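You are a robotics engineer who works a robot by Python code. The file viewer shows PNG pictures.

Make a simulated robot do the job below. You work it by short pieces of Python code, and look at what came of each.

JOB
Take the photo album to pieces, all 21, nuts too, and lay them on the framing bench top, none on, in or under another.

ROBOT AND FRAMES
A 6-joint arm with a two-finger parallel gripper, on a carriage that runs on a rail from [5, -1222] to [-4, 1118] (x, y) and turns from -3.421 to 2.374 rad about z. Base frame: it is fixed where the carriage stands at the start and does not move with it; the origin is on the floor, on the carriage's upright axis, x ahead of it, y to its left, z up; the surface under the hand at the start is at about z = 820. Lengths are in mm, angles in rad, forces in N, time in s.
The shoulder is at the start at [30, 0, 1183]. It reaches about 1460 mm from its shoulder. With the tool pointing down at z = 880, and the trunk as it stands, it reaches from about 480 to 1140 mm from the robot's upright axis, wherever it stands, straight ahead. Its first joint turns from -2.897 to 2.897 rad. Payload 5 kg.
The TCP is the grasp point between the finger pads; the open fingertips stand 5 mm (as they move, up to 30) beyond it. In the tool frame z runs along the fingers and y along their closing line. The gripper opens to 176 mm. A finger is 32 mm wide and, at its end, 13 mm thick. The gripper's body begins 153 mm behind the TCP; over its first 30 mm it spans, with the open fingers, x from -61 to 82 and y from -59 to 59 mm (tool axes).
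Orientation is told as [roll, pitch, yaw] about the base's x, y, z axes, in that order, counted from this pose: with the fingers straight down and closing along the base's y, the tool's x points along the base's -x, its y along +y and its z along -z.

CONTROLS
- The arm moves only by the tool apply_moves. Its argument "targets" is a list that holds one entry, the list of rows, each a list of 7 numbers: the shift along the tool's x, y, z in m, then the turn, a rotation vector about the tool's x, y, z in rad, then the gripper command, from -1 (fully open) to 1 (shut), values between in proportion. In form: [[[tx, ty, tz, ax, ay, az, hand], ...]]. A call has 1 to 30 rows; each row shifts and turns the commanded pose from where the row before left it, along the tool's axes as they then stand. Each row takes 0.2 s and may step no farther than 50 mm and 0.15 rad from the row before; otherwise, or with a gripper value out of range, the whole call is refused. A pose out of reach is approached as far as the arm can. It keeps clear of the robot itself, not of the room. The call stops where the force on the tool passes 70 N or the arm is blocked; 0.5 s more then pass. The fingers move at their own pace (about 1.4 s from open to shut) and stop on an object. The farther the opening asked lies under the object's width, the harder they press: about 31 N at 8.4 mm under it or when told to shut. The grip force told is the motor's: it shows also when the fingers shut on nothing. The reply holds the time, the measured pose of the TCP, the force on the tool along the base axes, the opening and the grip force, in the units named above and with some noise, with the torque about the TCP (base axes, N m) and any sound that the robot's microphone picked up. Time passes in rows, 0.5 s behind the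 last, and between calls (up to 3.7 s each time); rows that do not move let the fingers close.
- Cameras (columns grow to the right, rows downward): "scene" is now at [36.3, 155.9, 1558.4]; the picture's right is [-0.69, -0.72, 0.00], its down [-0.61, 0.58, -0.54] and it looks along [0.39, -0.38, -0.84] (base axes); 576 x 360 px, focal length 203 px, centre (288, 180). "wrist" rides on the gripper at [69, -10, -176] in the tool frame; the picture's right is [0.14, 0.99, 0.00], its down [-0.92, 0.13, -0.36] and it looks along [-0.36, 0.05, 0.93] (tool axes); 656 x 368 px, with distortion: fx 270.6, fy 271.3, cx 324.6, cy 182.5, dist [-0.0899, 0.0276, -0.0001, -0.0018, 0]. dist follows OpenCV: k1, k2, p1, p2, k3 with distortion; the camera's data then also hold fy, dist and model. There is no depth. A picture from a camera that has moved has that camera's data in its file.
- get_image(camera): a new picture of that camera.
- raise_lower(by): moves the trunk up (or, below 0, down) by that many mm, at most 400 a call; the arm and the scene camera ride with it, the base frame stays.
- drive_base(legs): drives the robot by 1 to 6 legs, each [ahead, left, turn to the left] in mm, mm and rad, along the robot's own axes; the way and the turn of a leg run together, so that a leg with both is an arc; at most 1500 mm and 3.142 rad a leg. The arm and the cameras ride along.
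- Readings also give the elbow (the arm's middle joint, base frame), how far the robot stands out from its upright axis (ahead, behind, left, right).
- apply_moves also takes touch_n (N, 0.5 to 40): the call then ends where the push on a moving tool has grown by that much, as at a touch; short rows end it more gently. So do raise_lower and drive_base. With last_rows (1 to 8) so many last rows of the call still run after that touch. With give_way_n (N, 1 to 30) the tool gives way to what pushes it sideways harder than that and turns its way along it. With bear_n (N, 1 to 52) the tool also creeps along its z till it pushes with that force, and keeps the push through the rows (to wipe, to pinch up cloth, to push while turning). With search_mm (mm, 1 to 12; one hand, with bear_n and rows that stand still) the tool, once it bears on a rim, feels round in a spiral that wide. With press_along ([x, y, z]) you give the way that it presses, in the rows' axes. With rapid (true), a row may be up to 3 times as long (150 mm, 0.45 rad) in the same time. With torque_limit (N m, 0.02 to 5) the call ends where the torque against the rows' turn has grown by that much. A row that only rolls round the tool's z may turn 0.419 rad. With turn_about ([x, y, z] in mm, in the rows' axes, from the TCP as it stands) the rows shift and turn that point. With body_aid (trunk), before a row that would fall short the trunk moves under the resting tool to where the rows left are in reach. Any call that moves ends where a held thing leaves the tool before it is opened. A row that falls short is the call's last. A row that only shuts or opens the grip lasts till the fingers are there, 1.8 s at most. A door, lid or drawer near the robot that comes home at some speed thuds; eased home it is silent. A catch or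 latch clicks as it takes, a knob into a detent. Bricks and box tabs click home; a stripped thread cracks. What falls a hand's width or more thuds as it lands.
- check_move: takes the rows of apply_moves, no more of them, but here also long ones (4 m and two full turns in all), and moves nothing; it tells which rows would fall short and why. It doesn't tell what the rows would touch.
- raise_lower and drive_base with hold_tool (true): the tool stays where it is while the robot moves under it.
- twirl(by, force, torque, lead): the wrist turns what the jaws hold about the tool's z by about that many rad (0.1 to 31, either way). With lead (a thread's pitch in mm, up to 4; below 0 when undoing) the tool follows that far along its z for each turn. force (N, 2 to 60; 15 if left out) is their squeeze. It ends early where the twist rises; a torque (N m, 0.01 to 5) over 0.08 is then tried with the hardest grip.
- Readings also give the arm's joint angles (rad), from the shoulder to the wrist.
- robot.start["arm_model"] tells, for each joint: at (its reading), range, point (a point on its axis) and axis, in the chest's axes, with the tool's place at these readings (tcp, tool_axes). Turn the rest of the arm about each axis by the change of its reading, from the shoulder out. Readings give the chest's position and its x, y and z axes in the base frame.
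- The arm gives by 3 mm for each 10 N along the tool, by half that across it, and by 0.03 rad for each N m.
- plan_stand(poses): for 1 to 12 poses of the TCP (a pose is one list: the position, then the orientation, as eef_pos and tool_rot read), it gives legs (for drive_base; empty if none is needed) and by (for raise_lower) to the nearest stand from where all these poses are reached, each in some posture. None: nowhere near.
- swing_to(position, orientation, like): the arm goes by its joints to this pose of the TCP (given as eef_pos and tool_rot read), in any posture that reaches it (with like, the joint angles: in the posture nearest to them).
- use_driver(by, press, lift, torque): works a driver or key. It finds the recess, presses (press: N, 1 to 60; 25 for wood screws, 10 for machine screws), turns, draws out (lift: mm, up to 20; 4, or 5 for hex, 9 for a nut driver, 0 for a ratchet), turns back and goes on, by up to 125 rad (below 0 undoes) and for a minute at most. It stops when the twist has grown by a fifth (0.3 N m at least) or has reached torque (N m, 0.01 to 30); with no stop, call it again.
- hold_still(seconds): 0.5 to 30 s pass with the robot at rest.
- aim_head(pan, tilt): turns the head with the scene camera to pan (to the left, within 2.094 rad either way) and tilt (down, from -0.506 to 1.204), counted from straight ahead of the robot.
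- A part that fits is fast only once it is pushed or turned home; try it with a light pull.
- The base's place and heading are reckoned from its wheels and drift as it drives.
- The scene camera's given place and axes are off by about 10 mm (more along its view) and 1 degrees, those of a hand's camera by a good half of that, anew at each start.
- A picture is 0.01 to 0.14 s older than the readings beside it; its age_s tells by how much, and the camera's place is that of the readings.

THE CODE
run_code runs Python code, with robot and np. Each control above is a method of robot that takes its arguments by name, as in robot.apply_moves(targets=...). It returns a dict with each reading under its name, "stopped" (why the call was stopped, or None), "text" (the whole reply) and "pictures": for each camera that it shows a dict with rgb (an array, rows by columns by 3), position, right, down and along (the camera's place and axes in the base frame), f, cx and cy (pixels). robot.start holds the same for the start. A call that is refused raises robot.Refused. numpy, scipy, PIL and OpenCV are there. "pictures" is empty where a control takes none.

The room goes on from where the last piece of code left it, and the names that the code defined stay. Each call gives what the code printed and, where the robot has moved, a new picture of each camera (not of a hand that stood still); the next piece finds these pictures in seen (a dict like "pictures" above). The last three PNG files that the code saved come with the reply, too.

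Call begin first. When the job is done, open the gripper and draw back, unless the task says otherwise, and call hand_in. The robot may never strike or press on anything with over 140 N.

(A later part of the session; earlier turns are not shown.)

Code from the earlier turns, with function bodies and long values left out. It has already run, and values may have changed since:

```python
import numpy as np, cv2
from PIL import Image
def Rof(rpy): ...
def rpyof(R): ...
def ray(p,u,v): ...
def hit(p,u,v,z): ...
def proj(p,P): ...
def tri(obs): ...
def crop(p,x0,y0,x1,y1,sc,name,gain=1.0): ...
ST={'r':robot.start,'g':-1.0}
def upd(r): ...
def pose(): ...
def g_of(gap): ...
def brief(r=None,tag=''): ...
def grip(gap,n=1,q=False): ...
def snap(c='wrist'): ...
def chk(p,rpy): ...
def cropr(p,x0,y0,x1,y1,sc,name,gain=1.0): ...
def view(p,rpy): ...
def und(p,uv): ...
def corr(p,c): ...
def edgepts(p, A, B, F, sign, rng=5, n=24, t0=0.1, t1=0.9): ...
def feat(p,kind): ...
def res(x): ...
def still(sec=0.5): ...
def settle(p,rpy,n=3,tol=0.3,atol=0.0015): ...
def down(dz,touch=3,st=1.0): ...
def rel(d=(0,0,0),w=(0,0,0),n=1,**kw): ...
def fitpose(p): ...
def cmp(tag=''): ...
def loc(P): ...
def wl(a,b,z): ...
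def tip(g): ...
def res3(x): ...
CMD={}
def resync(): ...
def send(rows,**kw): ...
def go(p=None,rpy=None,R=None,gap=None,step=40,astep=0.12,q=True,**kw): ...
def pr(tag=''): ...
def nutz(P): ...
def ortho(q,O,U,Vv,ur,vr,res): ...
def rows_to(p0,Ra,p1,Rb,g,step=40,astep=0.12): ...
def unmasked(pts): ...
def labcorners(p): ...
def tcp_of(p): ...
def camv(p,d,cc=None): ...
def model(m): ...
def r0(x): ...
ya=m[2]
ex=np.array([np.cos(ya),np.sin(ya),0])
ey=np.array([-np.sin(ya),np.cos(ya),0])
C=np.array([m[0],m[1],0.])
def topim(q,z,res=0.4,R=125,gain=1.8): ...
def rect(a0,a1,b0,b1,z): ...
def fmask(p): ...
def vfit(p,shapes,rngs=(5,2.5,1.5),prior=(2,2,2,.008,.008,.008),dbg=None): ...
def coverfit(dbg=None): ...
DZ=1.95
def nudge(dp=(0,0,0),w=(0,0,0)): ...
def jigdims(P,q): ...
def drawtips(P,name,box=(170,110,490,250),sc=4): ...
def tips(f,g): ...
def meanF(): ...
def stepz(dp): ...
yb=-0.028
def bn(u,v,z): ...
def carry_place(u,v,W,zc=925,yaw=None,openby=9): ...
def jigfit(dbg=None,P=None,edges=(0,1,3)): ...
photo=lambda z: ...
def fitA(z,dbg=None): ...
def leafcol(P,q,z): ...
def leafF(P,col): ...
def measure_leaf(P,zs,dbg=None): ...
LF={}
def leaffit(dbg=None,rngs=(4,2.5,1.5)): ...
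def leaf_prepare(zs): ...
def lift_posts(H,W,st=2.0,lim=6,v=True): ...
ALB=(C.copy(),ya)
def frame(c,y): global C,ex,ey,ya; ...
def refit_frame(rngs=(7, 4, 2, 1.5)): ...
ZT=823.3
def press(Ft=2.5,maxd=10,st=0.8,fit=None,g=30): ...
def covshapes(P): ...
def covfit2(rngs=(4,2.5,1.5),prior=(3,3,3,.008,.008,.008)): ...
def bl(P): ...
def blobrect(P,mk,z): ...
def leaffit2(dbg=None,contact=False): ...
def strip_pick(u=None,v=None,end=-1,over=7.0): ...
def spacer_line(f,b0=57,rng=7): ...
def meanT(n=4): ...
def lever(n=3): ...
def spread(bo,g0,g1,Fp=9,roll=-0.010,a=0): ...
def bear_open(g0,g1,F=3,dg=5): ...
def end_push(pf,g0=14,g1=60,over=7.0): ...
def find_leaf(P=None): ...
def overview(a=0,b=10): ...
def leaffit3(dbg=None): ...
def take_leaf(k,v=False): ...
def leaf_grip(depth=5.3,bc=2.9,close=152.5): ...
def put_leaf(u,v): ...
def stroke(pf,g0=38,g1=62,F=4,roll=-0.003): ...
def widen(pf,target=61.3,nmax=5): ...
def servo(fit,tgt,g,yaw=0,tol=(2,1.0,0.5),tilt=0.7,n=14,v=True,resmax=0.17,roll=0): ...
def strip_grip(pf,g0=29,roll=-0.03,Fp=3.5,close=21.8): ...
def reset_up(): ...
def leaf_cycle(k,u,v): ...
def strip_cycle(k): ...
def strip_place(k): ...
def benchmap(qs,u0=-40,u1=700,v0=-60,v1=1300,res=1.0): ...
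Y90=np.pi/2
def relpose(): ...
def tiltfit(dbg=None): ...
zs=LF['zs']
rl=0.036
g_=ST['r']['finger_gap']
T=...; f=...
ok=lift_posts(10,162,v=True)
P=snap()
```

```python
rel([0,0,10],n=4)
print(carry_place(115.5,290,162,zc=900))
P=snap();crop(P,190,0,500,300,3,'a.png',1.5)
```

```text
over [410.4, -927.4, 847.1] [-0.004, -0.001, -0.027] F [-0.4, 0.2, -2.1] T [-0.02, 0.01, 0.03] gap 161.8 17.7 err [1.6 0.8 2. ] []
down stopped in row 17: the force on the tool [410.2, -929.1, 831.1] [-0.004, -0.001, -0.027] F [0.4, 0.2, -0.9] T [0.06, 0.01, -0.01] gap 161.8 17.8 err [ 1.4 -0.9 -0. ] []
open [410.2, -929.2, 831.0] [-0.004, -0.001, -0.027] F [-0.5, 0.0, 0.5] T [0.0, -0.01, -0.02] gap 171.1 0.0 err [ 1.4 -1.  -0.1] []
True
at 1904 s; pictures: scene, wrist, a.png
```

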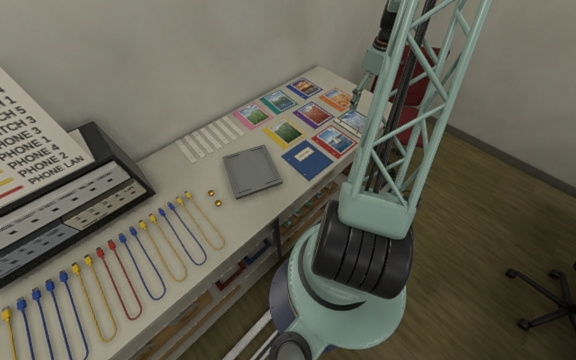

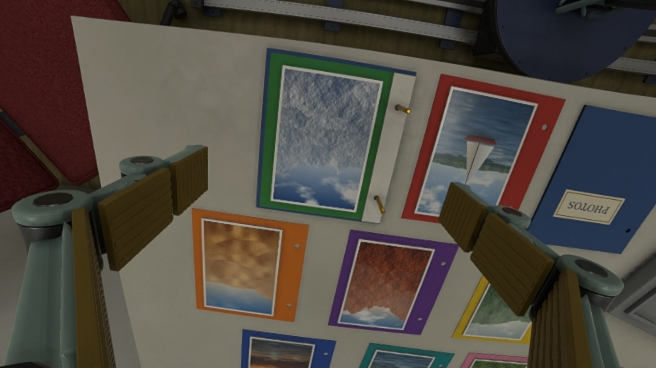

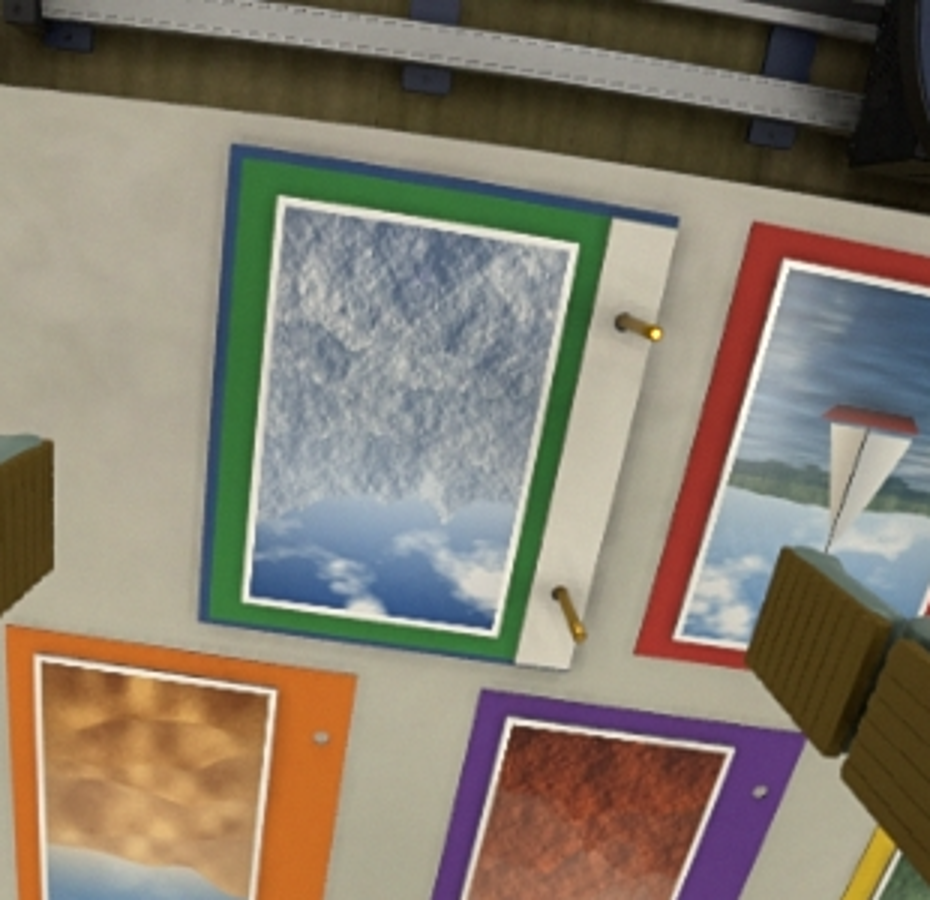

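```python
frame(bn(119.5,291.5,0),yb);LF['zs']=ZT+4.0;LF['dz']=0
go(wl(0,10,915),[0,0,ya],gap=176);still();find_leaf();refit_frame((4,2.5,1.5));BK=(C.copy(),ya)
go(wl(0,100,970),[0,0,ya-Y90])
chk(wl(0,110,875),[0,-0.9,ya-Y90])
go(wl(0,130,905),[0,-0.7,ya-Y90])
go(wl(0,110,875),[0,-0.9,ya-Y90],step=10);still();P8=snap();pr()
go(wl(0,130,905),[0,-0.7,ya-Y90]);go(wl(0,100,970),[0,0,ya-Y90])
cropr(P8,190,60,480,220,4.5,'a.png',1.7)
```

```text
blob len 180.6 wid 132.4
leaf at [ 411.8 -928.4] -0.0218 d [ 1.153  1.084 -0.59  -0.     0.     0.002] res 0.1 319
would fall short: row 1 (row 1: joint 6 at its end (1 is at the shoulder); short by 30.0 mm and 0.279 rad; another posture of the arm reaches the last pose; with body_aid the robot looks for a place from which the rows are in reach)
 t 1911.6 pos [415.4, -802.7, 913.1] rot [-0.006, -0.614, -1.588] F [-0.9, -0.1, 0.8] T [-0.01, 0.03, 0.0] gap 176.0 ff 0.1 stop None
    | out of reach, approached as far as the arm can: row 6 (row 6: joint 6 at its end (1 is at the shoulder); short by 10.0 mm and 0.087 rad)
    | joints allow a turn about the tool's z of: [0.0, -5.934]
 t 1912.0 pos [416.9, -804.4, 911.6] rot [-0.022, -0.627, -1.579] F [0.6, 0.1, 0.9] T [-0.01, 0.04, -0.02] gap 176.0 ff 0.1 stop None
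    | out of reach, approached as far as the arm can: row 1 (row 1: joint 6 at its end (1 is at the shoulder); short by 6.0 mm and 0.035 rad)
    | joints allow a turn about the tool's z of: [0.0, -5.934]
 [416.9, -804.2, 911.8] [-0.022, -0.627, -1.579] F [0.5, 0.2, -0.4] T [0.0, 0.01, -0.03] gap 176.0 0.1 err [0.  0.2 0.2] []
 t 1913.2 pos [418.3, -803.9, 910.8] rot [-0.023, -0.64, -1.588] F [0.2, 0.1, 0.0] T [0.01, 0.03, -0.02] gap 176.0 ff 0.0 stop None
    | out of reach, approached as far as the arm can: row 1 (row 1: joint 6 at its end (1 is at the shoulder); short by 8.0 mm and 0.07 rad)
    | joints allow a turn about the tool's z of: [0.0, -5.934]
at 1916 s; pictures: scene, wrist, a.png
```

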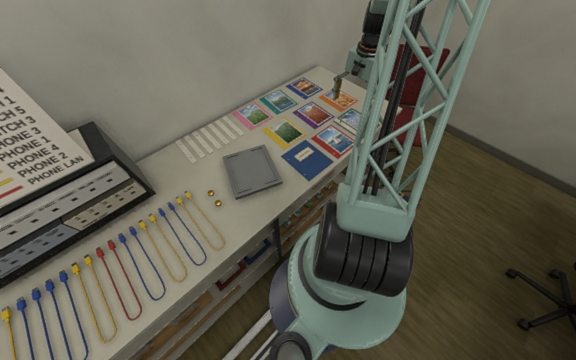

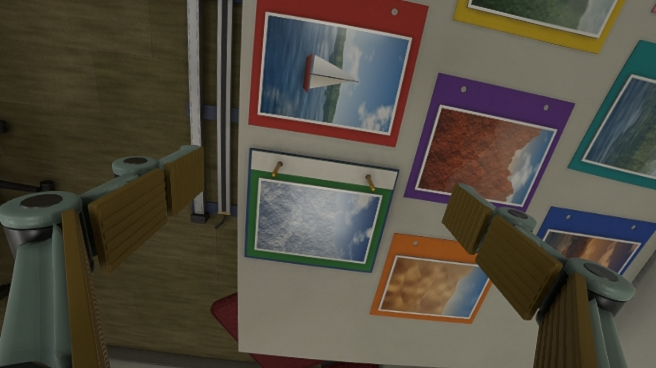

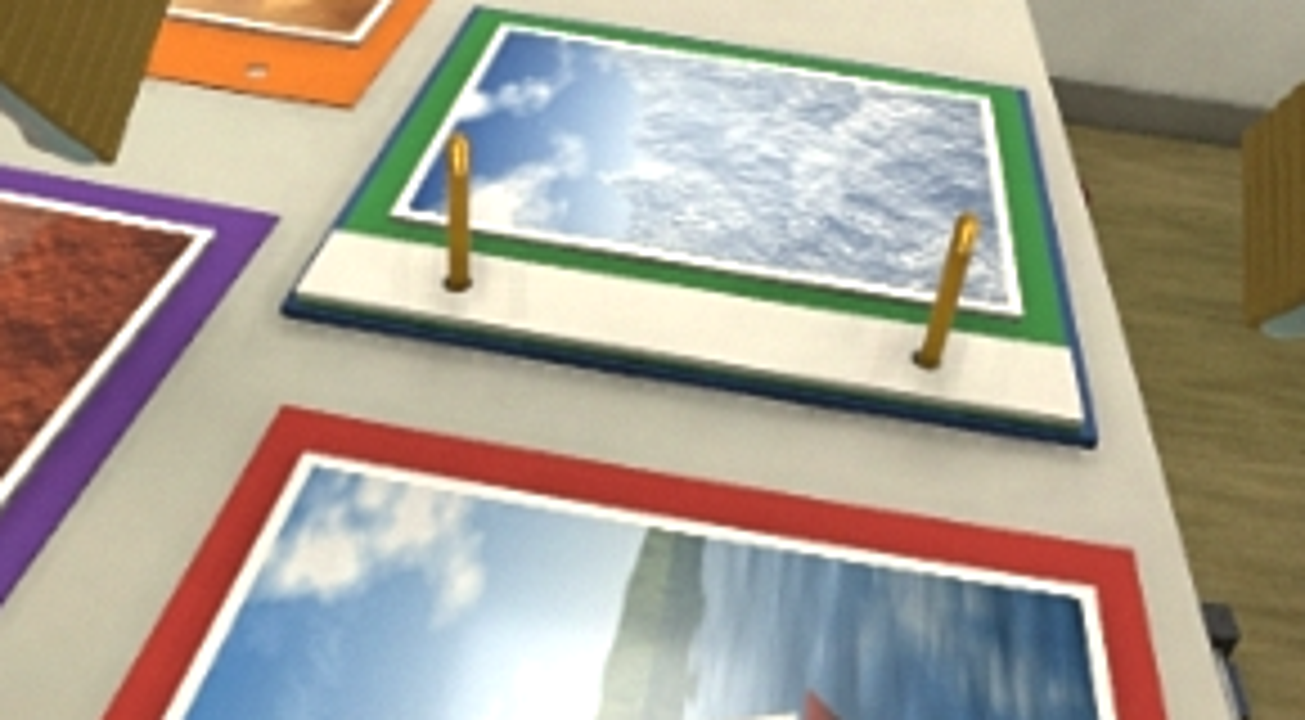

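```python
go(wl(0,100,980),[0,0,ya])
frame(*ALB);go(wl(0,0,980),[0,0,ya]);go(wl(0,0,890),[0,0,ya]);still();PJ=snap()
crop(PJ,170,0,520,310,3,'a.png',1.8)
go(wl(0,-120,980),[0,0,ya+Y90]);go(wl(0,-90,900),[0,-0.6,ya+Y90]);still();PJ2=snap();go(wl(0,-120,980),[0,0,ya+Y90])
cropr(PJ2,170,40,500,240,4,'b.png',1.8)
```

```text
at 1931 s; pictures: scene, wrist, a.png, b.png
```

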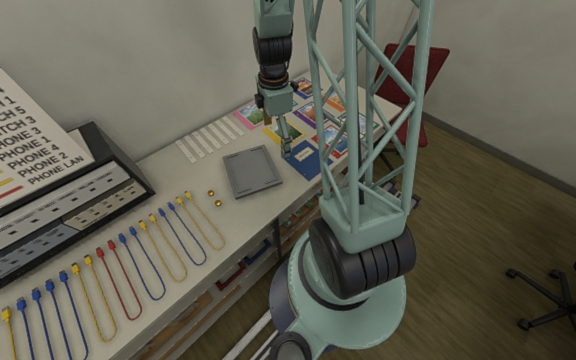

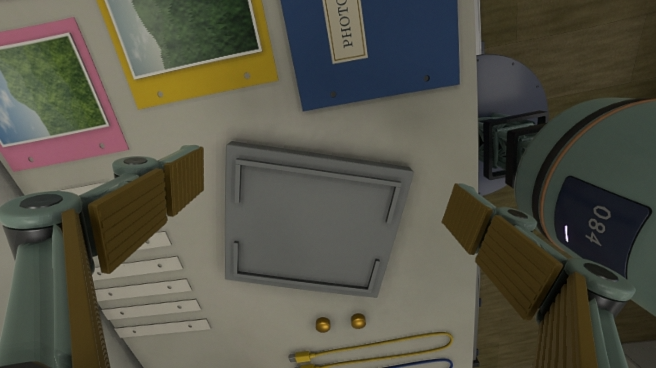

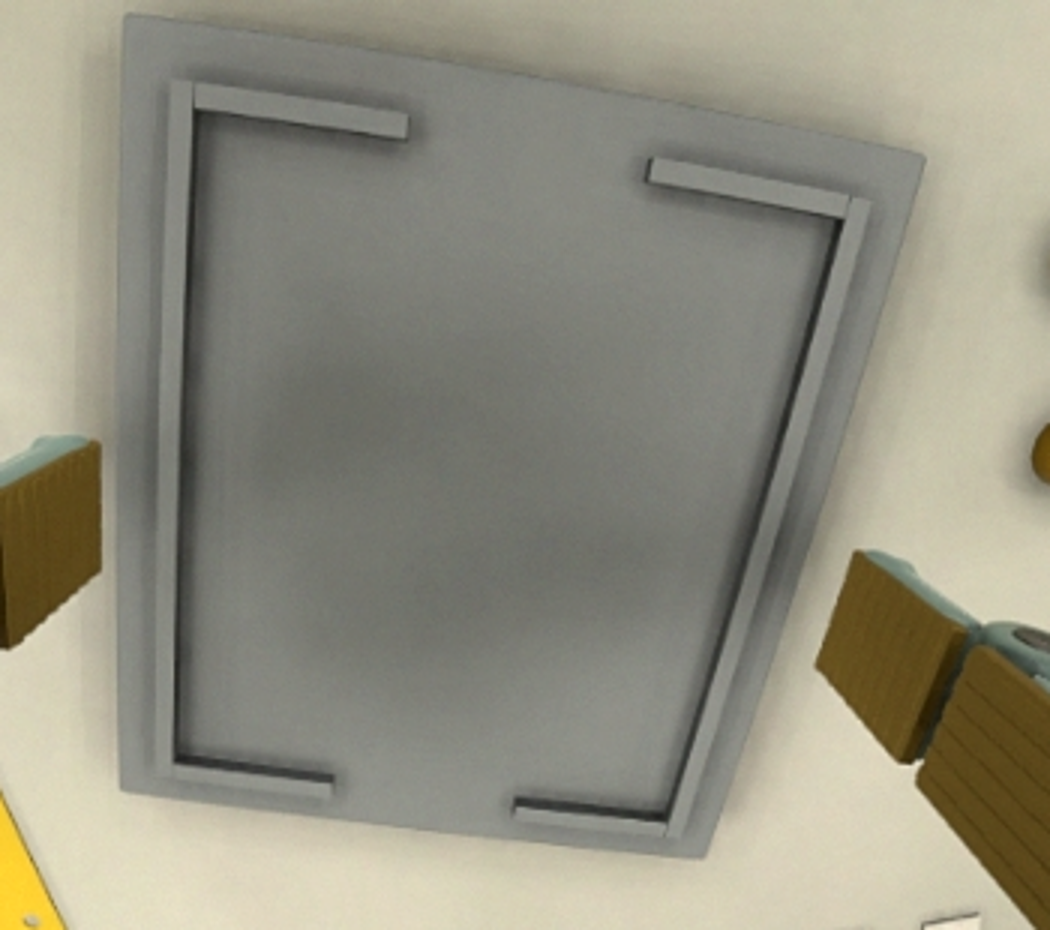

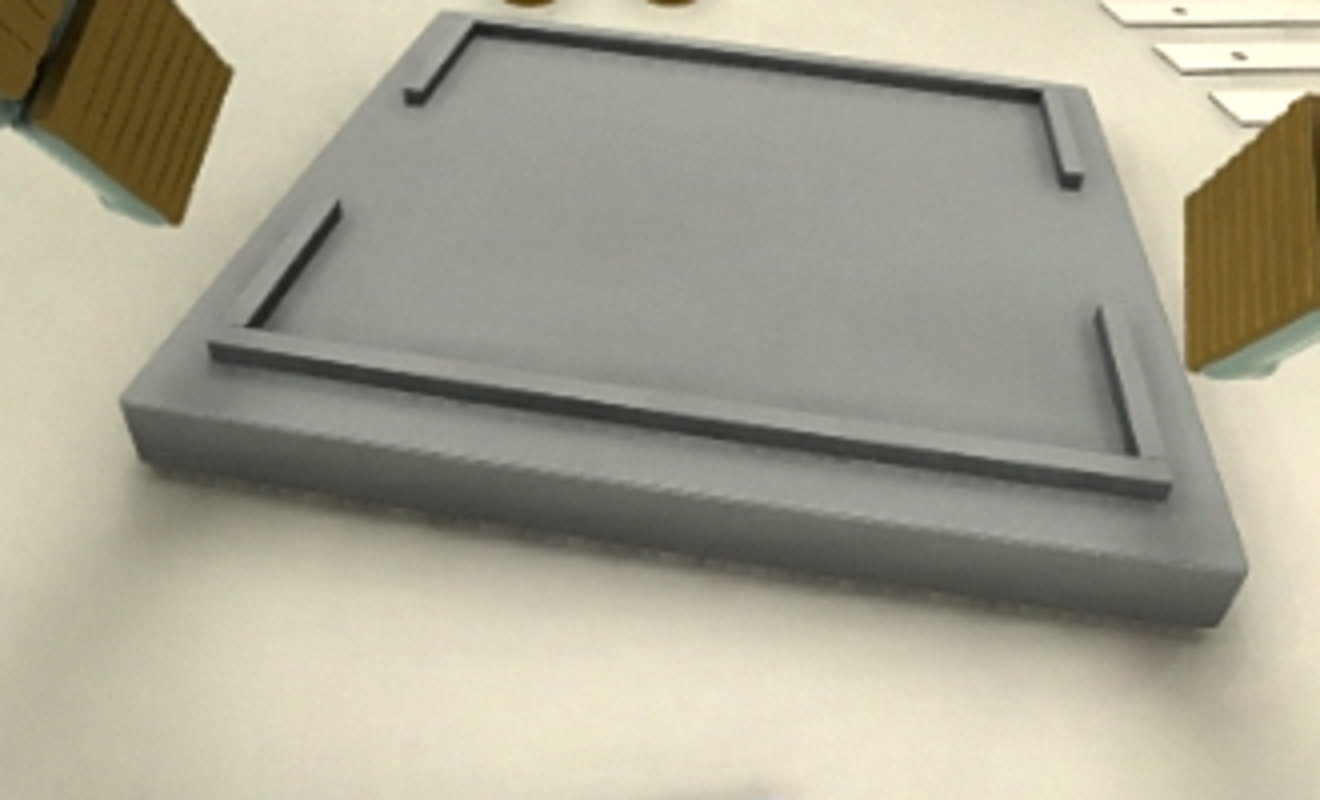

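```python
go(wl(0,-120,980),[0,0,ya]);frame(*BK);go(wl(0,4,960),[0,0,ya],gap=140)
leaf_prepare(827.3);zs=LF['zs'];W=142.8;bc=(81-61.8)/2;rl=-0.02
grip(148,q=True)
go(wl(-3.5,bc-1.9,zs+tip(148)-DZ+3),[rl,0,ya],step=3,touch_n=4);still()
f,ok=servo(leaffit,(0,bc,zs+1.5),148,tol=(2,0.7,1.2),tilt=0.8,roll=rl,n=20,v=False);print(ok,tips(f,148).round(1))
if ok:
    f,ok=servo(leaffit,(0,bc,zs-4.3),W,tol=(2,0.7,0.45),tilt=0.8,roll=rl,n=25,v=False);print(ok,(zs-tips(f,W)[:,2]).round(2),tips(f,W).round(1));pr()
```

```text
col [34. 71. 35.] d [ 0.   0.1 -0.2] [ 1.9 -0.6  1.5] dims [-75.4 -79.1  79.5 -61.7  46.7 -89.9  90.5  56.4  80.4] sh 0.1 res 0.1
touch [411.3, -923.4, 846.0] [0.003, -0.001, -0.022] F [1.1, -0.7, 0.4] T [0.05, 0.0, 0.0] gap 140.1 0.2 err [-0.3  1.2  0. ] []
    [[0.54, -65.65, 827.07], [0.61, 74.45, 827.41]] 0.1 271
touch [411.7, -923.4, 846.2] [0.001, -0.001, -0.022] F [-1.0, 0.0, -0.1] T [0.02, -0.02, 0.02] gap 140.1 0.0 err [ 0.5  1.4 -0. ] []
    [[1.82, -65.22, 827.41], [1.89, 74.88, 827.43]] 0.1 272
dz [-0.11 -0.13]
True [[ -0.8 -64.5 829.8]
 [ -0.7  83.5 826.9]]
True [3.06 6.18] [[ -0.6 -61.6 824.2]
 [  0.1  81.1 821.1]]
 [409.3, -919.9, 839.5] [-0.024, 0.006, -0.026] F [0.2, -0.7, 0.8] T [0.03, -0.02, -0.03] gap 148.0 0.1 err [-0.7 -0.4 -0.7] []
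at 1953 s; pictures: scene, wrist, a.png
```

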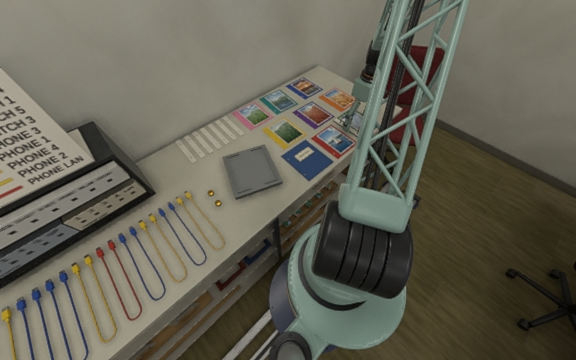

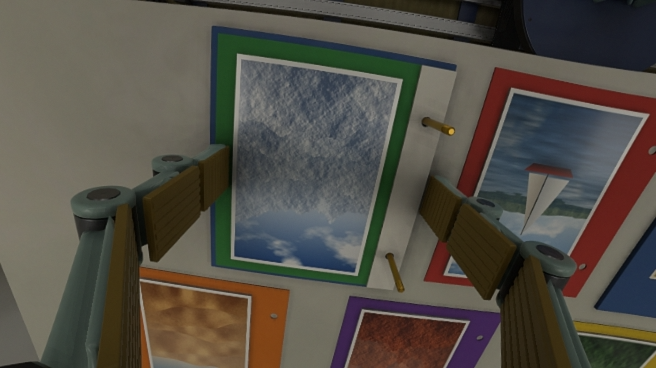

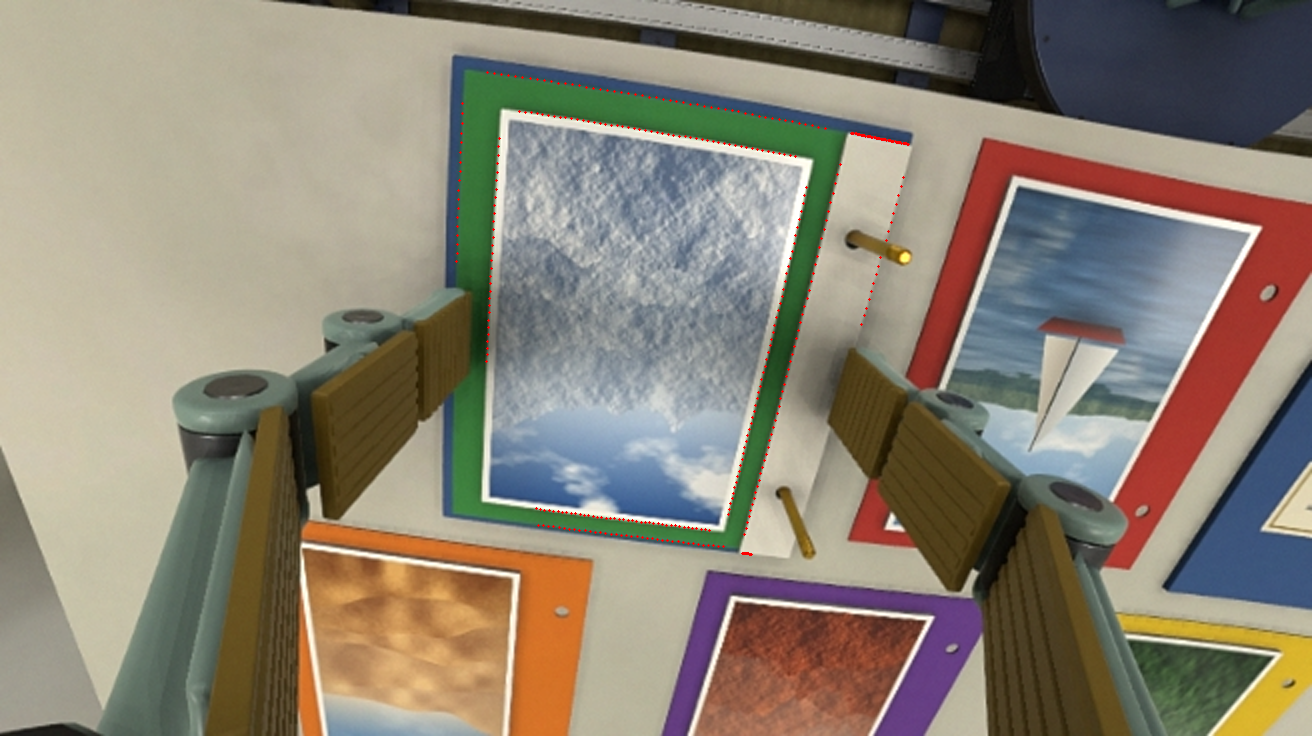

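```python
grip(139.8,q=True);pr('grip');still();print(meanF())
f=leaffit();T=tips(f,ST['r']['finger_gap']);print((zs-T[:,2]).round(2),T[:,:2].round(1))
r=ST['r']
if r['finger_gap']>141.8 and r['finger_force']>4:
    ok=lift_posts(8,142.8,st=1.5,v=True);still(2);print(ok,meanF())
crop(snap(),190,0,500,320,3,'a.png',1.5)
```

```text
grip [409.7, -920.0, 840.1] [-0.026, 0.006, -0.026] F [-0.4, -0.2, 1.8] T [-0.02, -0.02, -0.04] gap 142.4 6.0 err [-0.3 -0.5 -0.1] []
[-0.27  0.21  2.36]
[2.27 5.65] [[ -0.6 -61.6]
 [  0.   80.7]]
1 [0. 0. 0.] [ 0.   0.1 -0.1] [-0.09, -0.01, 0.01] 142.4 6.0
2 [0.4 0.8 3.2] [-0.3 -0.  -1.5] [-0.05, 0.01, 0.01] 142.4 6.3
3 [1.3 2.2 5.2] [ 0.  -0.2 -1.2] [-0.04, -0.02, 0.04] 142.4 6.2
4 [0.5 1.1 6.2] [-0.3 -0.4 -1.3] [-0.03, -0.01, -0.02] 142.4 5.5
5 [0.9 1.  8.3] [-0.2  0.2 -1. ] [-0.04, -0.02, -0.03] 142.4 6.2
True [ 0.09 -0.08 -1.22]
at 1961 s; pictures: scene, wrist, a.png
```

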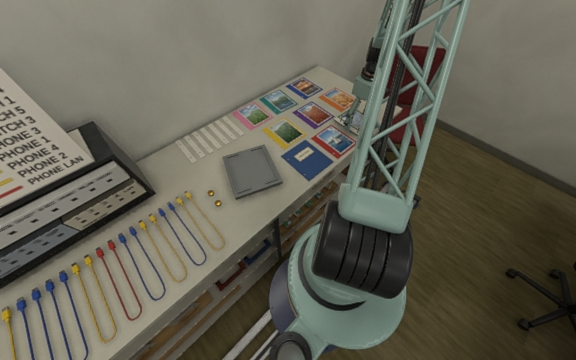

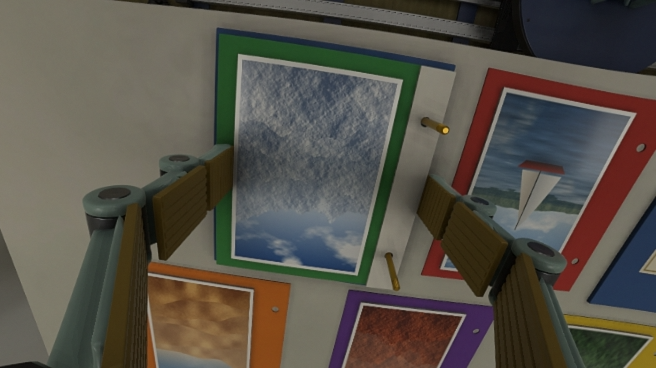

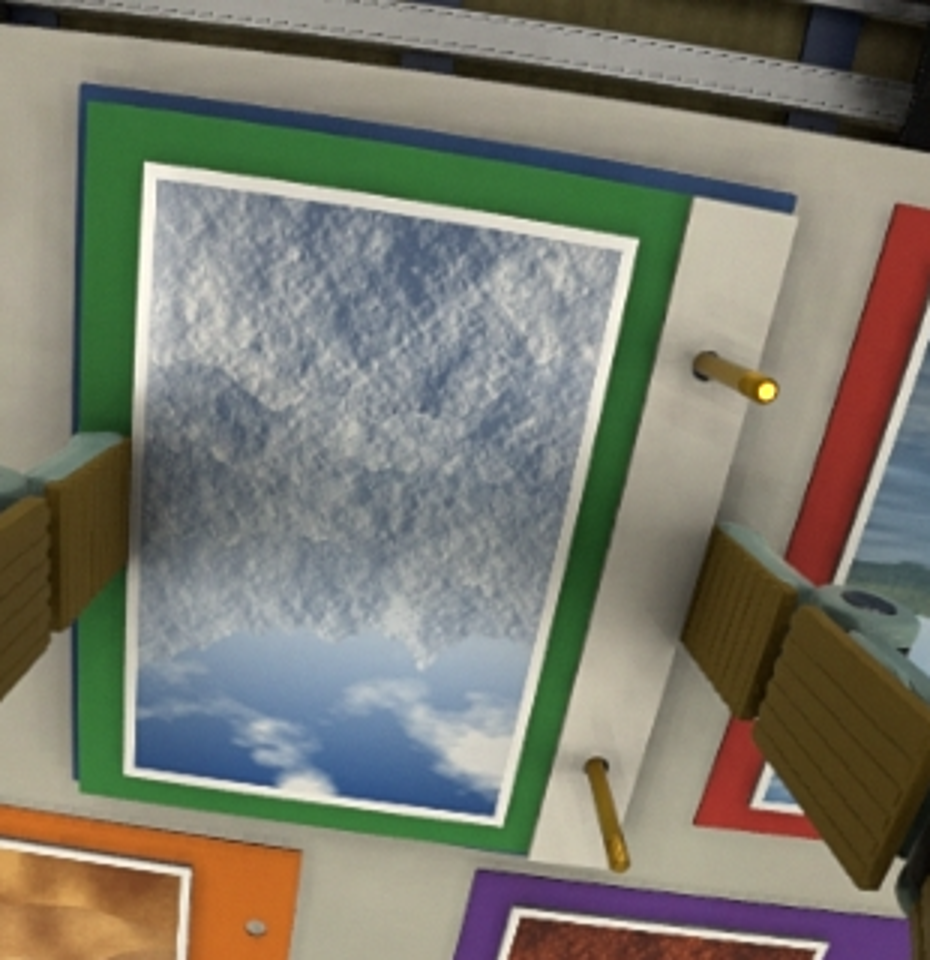

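```python
for i in range(14):
    r=stepz([0,0,-1.0])
    if meanF()[2]>0.8: break
pr('down');grip(149,q=True);stepz([0,0,3]);still()
refit_frame((4,2.5,1.5));f=leaffit()
im,us,vs=ortho(f['q'],wl(0,0,zs-3.9),ex,ey,(-100,-80),(-90,95),0.1)
Fb=im[...,2].astype(float)-im[...,0];col=Fb[:,65:85].mean(1);print('blue b range',vs[col>col.max()/2][[0,-1]])
rl=-0.013
f,ok=servo(leaffit,(0,bc,zs-3.75),W,tol=(2,0.7,0.35),tilt=0.6,roll=rl,n=30,v=False);print(ok,(zs-tips(f,W)[:,2]).round(2),tips(f,W).round(1));pr()
if ok:
    grip(139.8,q=True);pr('grip');f=leaffit();T=tips(f,ST['r']['finger_gap']);print((zs-T[:,2]).round(2),T[:,:2].round(1))
```

```text
down [407.3, -920.0, 841.1] [-0.02, 0.005, -0.026] F [0.5, -0.5, 1.5] T [0.16, -0.04, 0.01] gap 141.8 5.7 err [-2.1 -0.5  0.4] []
leaf at [ 411.5 -928. ] -0.0246 d [ 0.254 -0.412 -0.689  0.     0.001  0.003] res 0.1 269
blue b range [ 80.8 -79.6]
True [3.09 4.49] [[  1.5 -61.7 824.2]
 [  0.6  81.1 822.8]]
 [410.7, -918.9, 841.1] [-0.01, 0.0, -0.018] F [0.7, -0.3, -0.1] T [0.0, -0.07, 0.02] gap 148.6 0.1 err [ 0.5 -0.  -0.2] []
grip [410.9, -919.1, 842.8] [-0.008, 0.001, -0.017] F [-0.3, -0.1, 3.8] T [0.31, 0.02, -0.04] gap 140.2 1.9 err [ 0.7 -0.2  1.5] []
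[2.36 3.14] [[  0.9 -61.3]
 [  0.2  78.9]]
at 1972 s; pictures: scene, wrist
```

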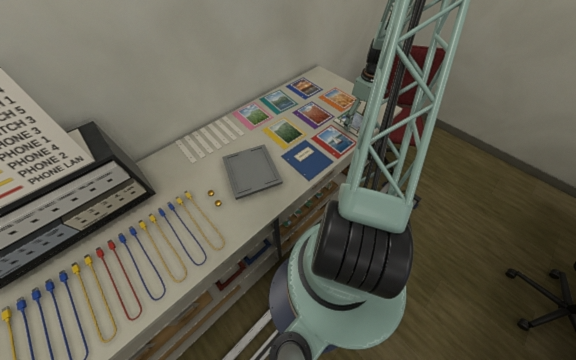

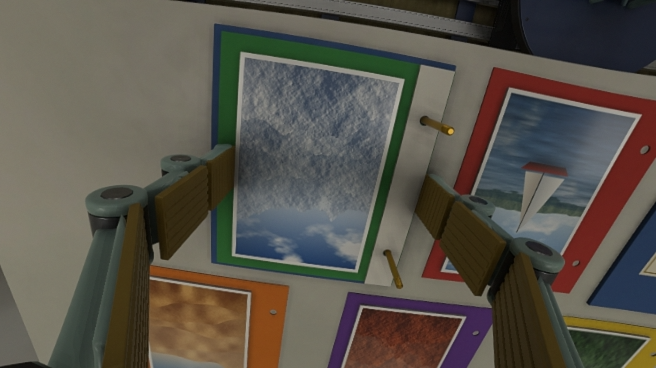

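```python
def green_try(df,ds):
    grip(149,q=True);stepz([0,0,2]);still();refit_frame((4,2.5,1.5))
    rl=-(ds-df)/W
    f,ok=servo(leaffit,(0,bc,zs-(df+ds)/2),W,tol=(2,0.7,0.3),tilt=0.5,roll=rl,n=30,v=False);print('pre',ok,(zs-tips(f,W)[:,2]).round(2))
    if not ok: return None
    grip(139.8,q=True);r=ST['r'];f=leaffit();T=tips(f,r['finger_gap']);print('post',(zs-T[:,2]).round(2),r['finger_gap'],r['finger_force'],r['force'])
    if not(r['finger_gap']>141.8 and r['finger_force']>4): return None
    if not lift_posts(4.5,142.8,st=1.5,v=False): return None
    still(3);w=-meanF()[2];print('weight',w)
    if w<0.85: return w
    for i in range(12):
        stepz([0,0,-1.0])
        if meanF()[2]>0.8: break
    return None
for df,ds in[(2.8,5.55),(2.8,5.4),(2.8,5.3)]:
    w=green_try(df,ds)
    if w: break
crop(snap(),190,0,500,320,3,'a.png',1.5)
```

```text
leaf at [ 412.3 -927.6] -0.0218 d [-0.744 -0.391 -0.364  0.     0.001 -0.003] res 0.1 268
pre True [2.48 5.47]
post [2.54 5.76] 141.8 7.2 [-1.3, -0.1, 1.1]
leaf at [ 411.9 -927.7] -0.0229 d [ 0.305  0.047 -0.394  0.001  0.002  0.001] res 0.1 268
pre True [2.52 5.54]
post [2.34 5.4 ] 142.1 6.5 [0.0, 0.2, 2.3]
weight 0.5
at 1987 s; pictures: scene, wrist, a.png
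```

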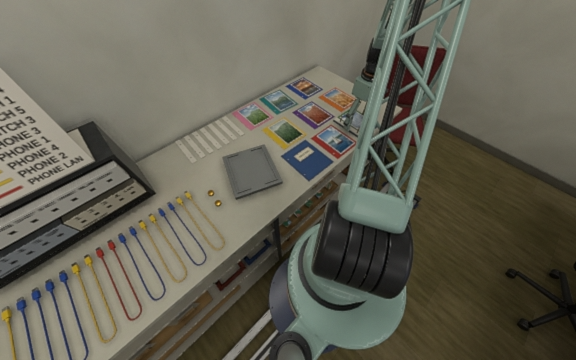

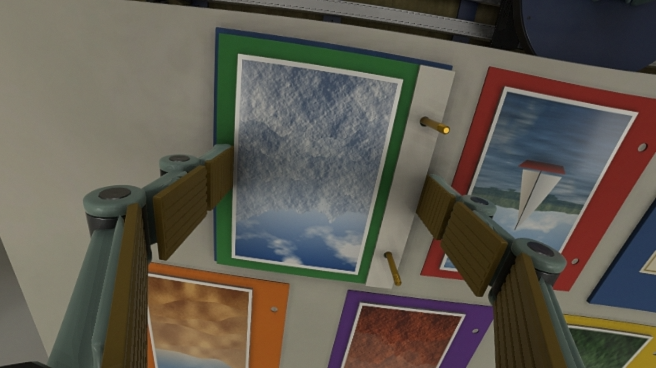

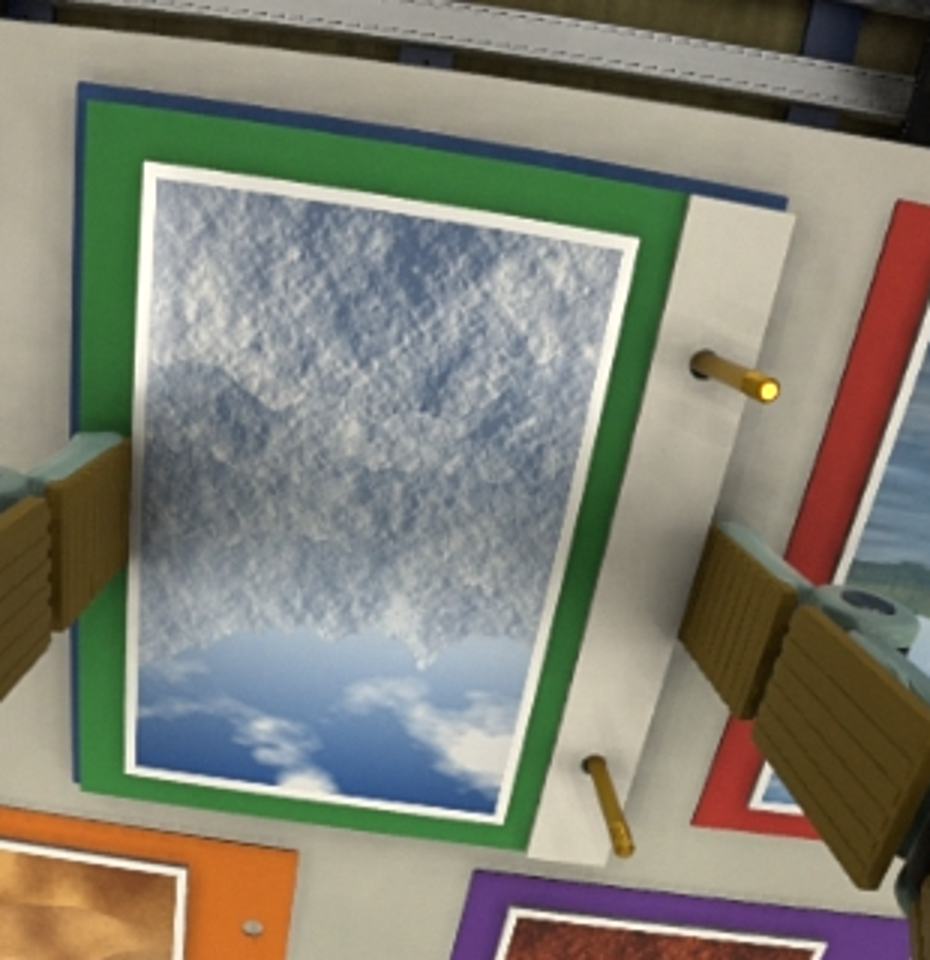

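```python
ok=lift_posts(47,142.8,v=False,lim=3);still(2);pr();print(ok,meanF())
if ok and meanF()[2]>-0.9:
    rel([0,0,6],n=4);z=CMD['p'][2]
    r=go(bn(120.5,107,z),[-0.014,0,yb],step=12,astep=0.02);pr()
    go(bn(120.5,107,820+tip(142)+12),step=8);still();pr('over')
    r=down(20,2.5,1.0);pr(str(r['stopped'])[:50])
    if r['eef_pos'][2]<820+tip(142)+4.5:
        grip(150,q=True);rel([0,0,15],n=3);go(bn(120,170,960),[0,0,yb],gap=176)
    crop(snap(),120,0,560,300,2.6,'a.png',1.5)
```

```text
[410.4, -919.5, 894.3] [-0.022, -0.002, -0.026] F [0.7, 0.2, -1.1] T [-0.03, 0.03, 0.02] gap 142.1 6.4 err [ 0.2 -0.1 -0.2] []
True [ 0.15  0.1  -0.64]
 [409.2, -1112.6, 900.2] [-0.011, 0.0, -0.026] F [-0.3, -0.1, -0.7] T [0.0, 0.0, -0.01] gap 142.1 6.1 err [ 0.6 -1.  -0.2] []
over [409.6, -1111.7, 848.2] [-0.014, 0.001, -0.024] F [0.1, -0.3, -0.7] T [-0.01, 0.0, 0.03] gap 142.1 6.0 err [ 0.9 -0.2 -0.8] []
stopped in row 13: the force on the tool changed b [409.7, -1111.9, 837.5] [-0.011, -0.001, -0.024] F [-0.6, 0.2, 0.1] T [0.01, -0.04, -0.02] gap 142.1 6.2 err [ 1.  -0.4  0. ] []
at 2024 s; pictures: scene, wrist, a.png
```

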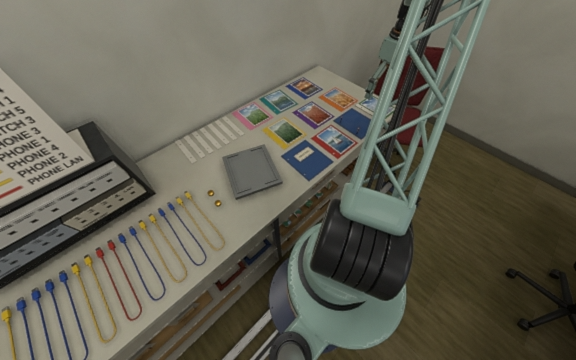

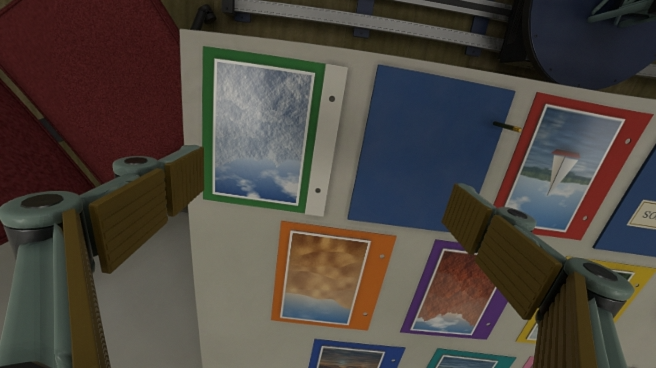

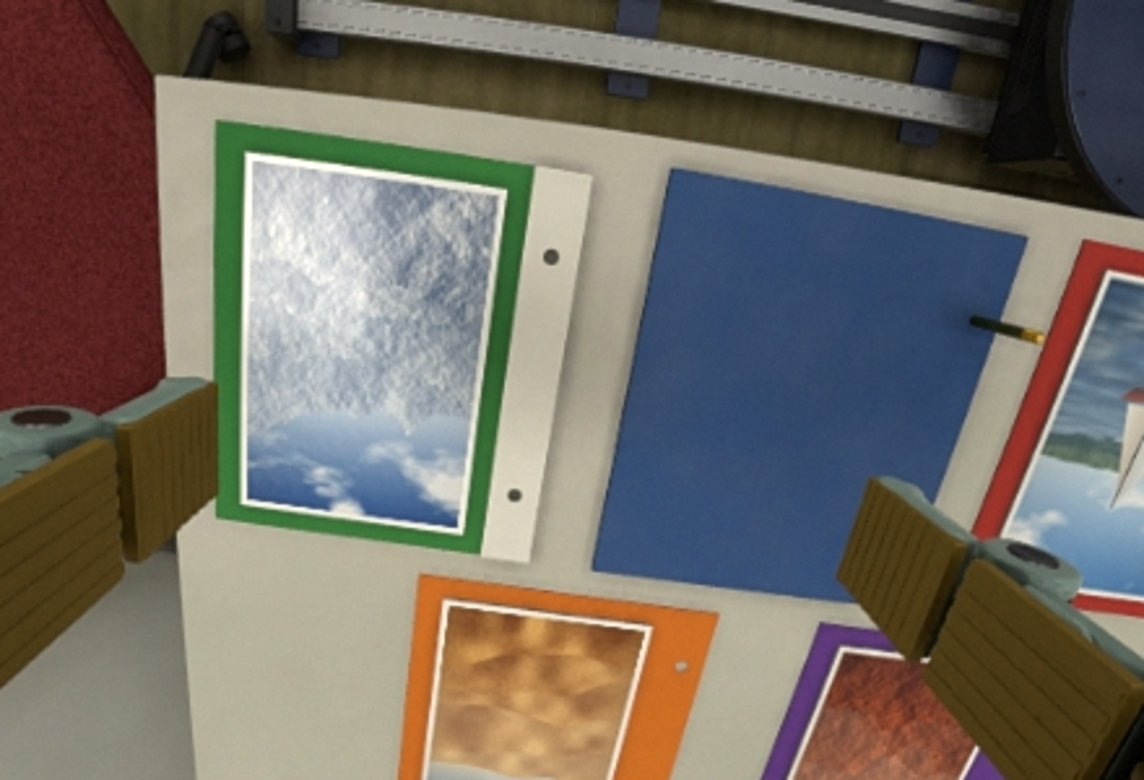

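```python
def strip_place_at(u,v,yaw=None,zc=945):
    yaw=yb if yaw is None else yaw
    for i in range(3): stepz([0,0,3])
    r=ST['r'];pr('lifted')
    if not(r['finger_gap']>23 and r['finger_force']>3): return False
    p=CMD['p'].copy();p[2]=zc;go(p,step=12)
    r=go(bn(u,v,zc),[0,0,yaw],step=25,astep=0.05)
    if r['stopped'] or 'out of reach' in r['text']: return False
    r=go(bn(u,v,862),[0,0,yaw],step=12)
    if r['stopped']: return False
    still();pr('over')
    r=down(20,3,1.0);pr('down')
    if not r['stopped'] or 'as was asked' not in r['stopped'] or r['eef_pos'][2]>853: return False
    grip(31,q=True);stepz([0,0,4]);rel([0,0,10],n=2);go(bn(u,v,945));return True
strip_place=lambda k: strip_place_at(335,68,zc=880)
frame(bn(124,99,0),yb);LF['zs']=ZT;LF['dz']=0
print(strip_cycle(7))
```

```text
blob len 181.2 wid 132.7
leaf at [  412.6 -1120.9] -0.0231 d [ 0.933  0.769 -0.201 -0.001 -0.001  0.001] res 0.1 313
[-0.001 56.686] 0.1
lever 2.8 [0.2 0.5 4.8] [-0.004, 0.0, -0.023]
opened None [411.0, -1085.2, 853.5] [-0.002, 0.0, -0.023] F [-0.1, 0.8, 4.7] T [0.03, 0.0, 0.03] gap 54.3 1.1 err [0. 0. 0.] []
blob len 181.6 wid 135.0
leaf at [  411.4 -1121.2] -0.0216 d [ 1.368  0.662 -0.469 -0.     0.002  0.001] res 0.1 318
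groove 12.1 [-0.    58.773] 0.1
lever -11.4 [0.1 0.3 4.1] [-0.002, 0.001, -0.022]
opened None [409.4, -1084.3, 853.8] [-0.005, 0.001, -0.022] F [0.2, 0.7, 4.5] T [-0.04, 0.01, -0.02] gap 54.2 0.8 err [0. 0. 0.] []
blob len 182.1 wid 138.6
leaf at [  411.2 -1121.8] -0.023 d [ 1.404  0.301 -1.444 -0.    -0.     0.   ] res 0.1 313
groove 15.3 [-0.003 62.043] 0.09
pressed [[-1.6, 62.2, 819.9], [-1.5, 91.2, 818.9]] [-0.31  0.28  4.92] [410.6, -1044.9, 849.3]
closed [410.8, -1044.6, 849.0] [-0.03, -0.001, -0.027] F [1.0, 0.9, 4.2] T [-0.02, 0.03, -0.01] gap 23.9 5.3 err [0.7 1.  1.2] []
lifted [412.6, -1044.6, 855.5] [-0.03, -0.003, -0.027] F [-0.2, -0.1, -0.7] T [0.0, -0.01, 0.02] gap 23.9 5.4 err [ 1.9  0.6 -0.8] []
over [621.5, -1156.6, 861.6] [0.004, 0.004, -0.026] F [-0.2, -0.9, -0.4] T [0.02, 0.03, -0.02] gap 23.9 5.3 err [-0.4 -0.2 -0.4] []
down [622.1, -1156.8, 848.9] [0.003, 0.004, -0.026] F [-1.3, 0.0, 0.6] T [-0.02, 0.01, -0.01] gap 23.9 5.2 err [ 0.2 -0.4  0. ] []
True
at 2082 s; pictures: scene, wrist
```

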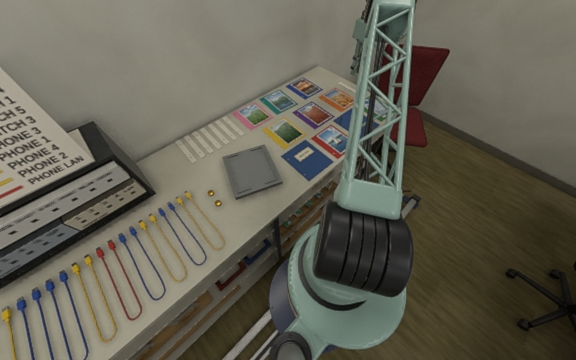

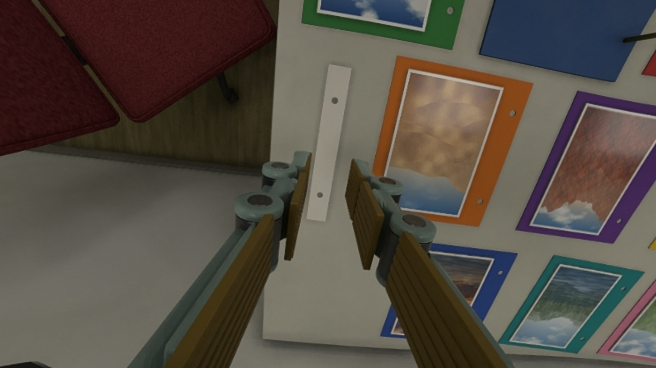

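```python
frame(*BK);go(bn(335,68,960));go(wl(20,40,960),[0,0,ya],gap=176);go(wl(20,0,885),[0,0,ya],step=15);still();Pa=snap()
go(wl(20,0,960));go(bn(112+20,660,960));go(bn(112+20,660,850),step=15);still();Pb=snap()
go(bn(112+20,660,960))
def big(P,box,sc,gain=1.7):
    x0,y0,x1,y1=box;return cv2.resize(np.clip(P['rgb'][y0:y1,x0:x1]*gain,0,255).astype(np.uint8),None,fx=sc,fy=sc,interpolation=cv2.INTER_CUBIC)
Image.fromarray(big(Pa,(200,0,500,260),4)).save('a.png')
Image.fromarray(big(Pb,(200,0,500,260),4)).save('b.png')
for yw in[0,1.57,-1.57,3.1,-0.8,0.8]:
    print(yw,end=' ');chk(bn(112,660,850),[0,-0.85,yw])
```

```text
0 would fall short: row 1 (row 1: the arm can't take that pose from this posture; short by 98.0 mm and 0.716 rad; no clear posture reaches the last pose from here; it does with the tool turned by [0.175, 0.0, 0.192] rad about the base axes; with body_aid the robot looks for a place from which the rows are in reach)
1.57 every row is in reach
-1.57 would fall short: row 1 (row 1: the arm can't take that pose from this posture; short by 97.0 mm and 1.466 rad; the last pose is in reach with the trunk moved by 100.0 mm; with body_aid the robot looks for a place from which the rows are in reach)
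3.1 would fall short: row 2 (row 2: joint 6 at its end (1 is at the shoulder); short by 20.0 mm and 0.593 rad; another posture of the arm reaches the last pose; with body_aid the robot looks for a place from which the rows are in reach)
-0.8 would fall short: row 1 (row 1: the arm can't take that pose from this posture; short by 97.0 mm and 0.977 rad; no clear posture reaches the last pose from here; with body_aid the robot looks for a place from which the rows are in reach)
0.8 would fall short: row 1 (row 1: joint 6 at its end (1 is at the shoulder); short by 39.0 mm and 0.401 rad; another posture of the arm reaches the last pose; with body_aid the robot looks for a place from which the rows are in reach)
at 2094 s; pictures: scene, wrist, a.png, b.png
```

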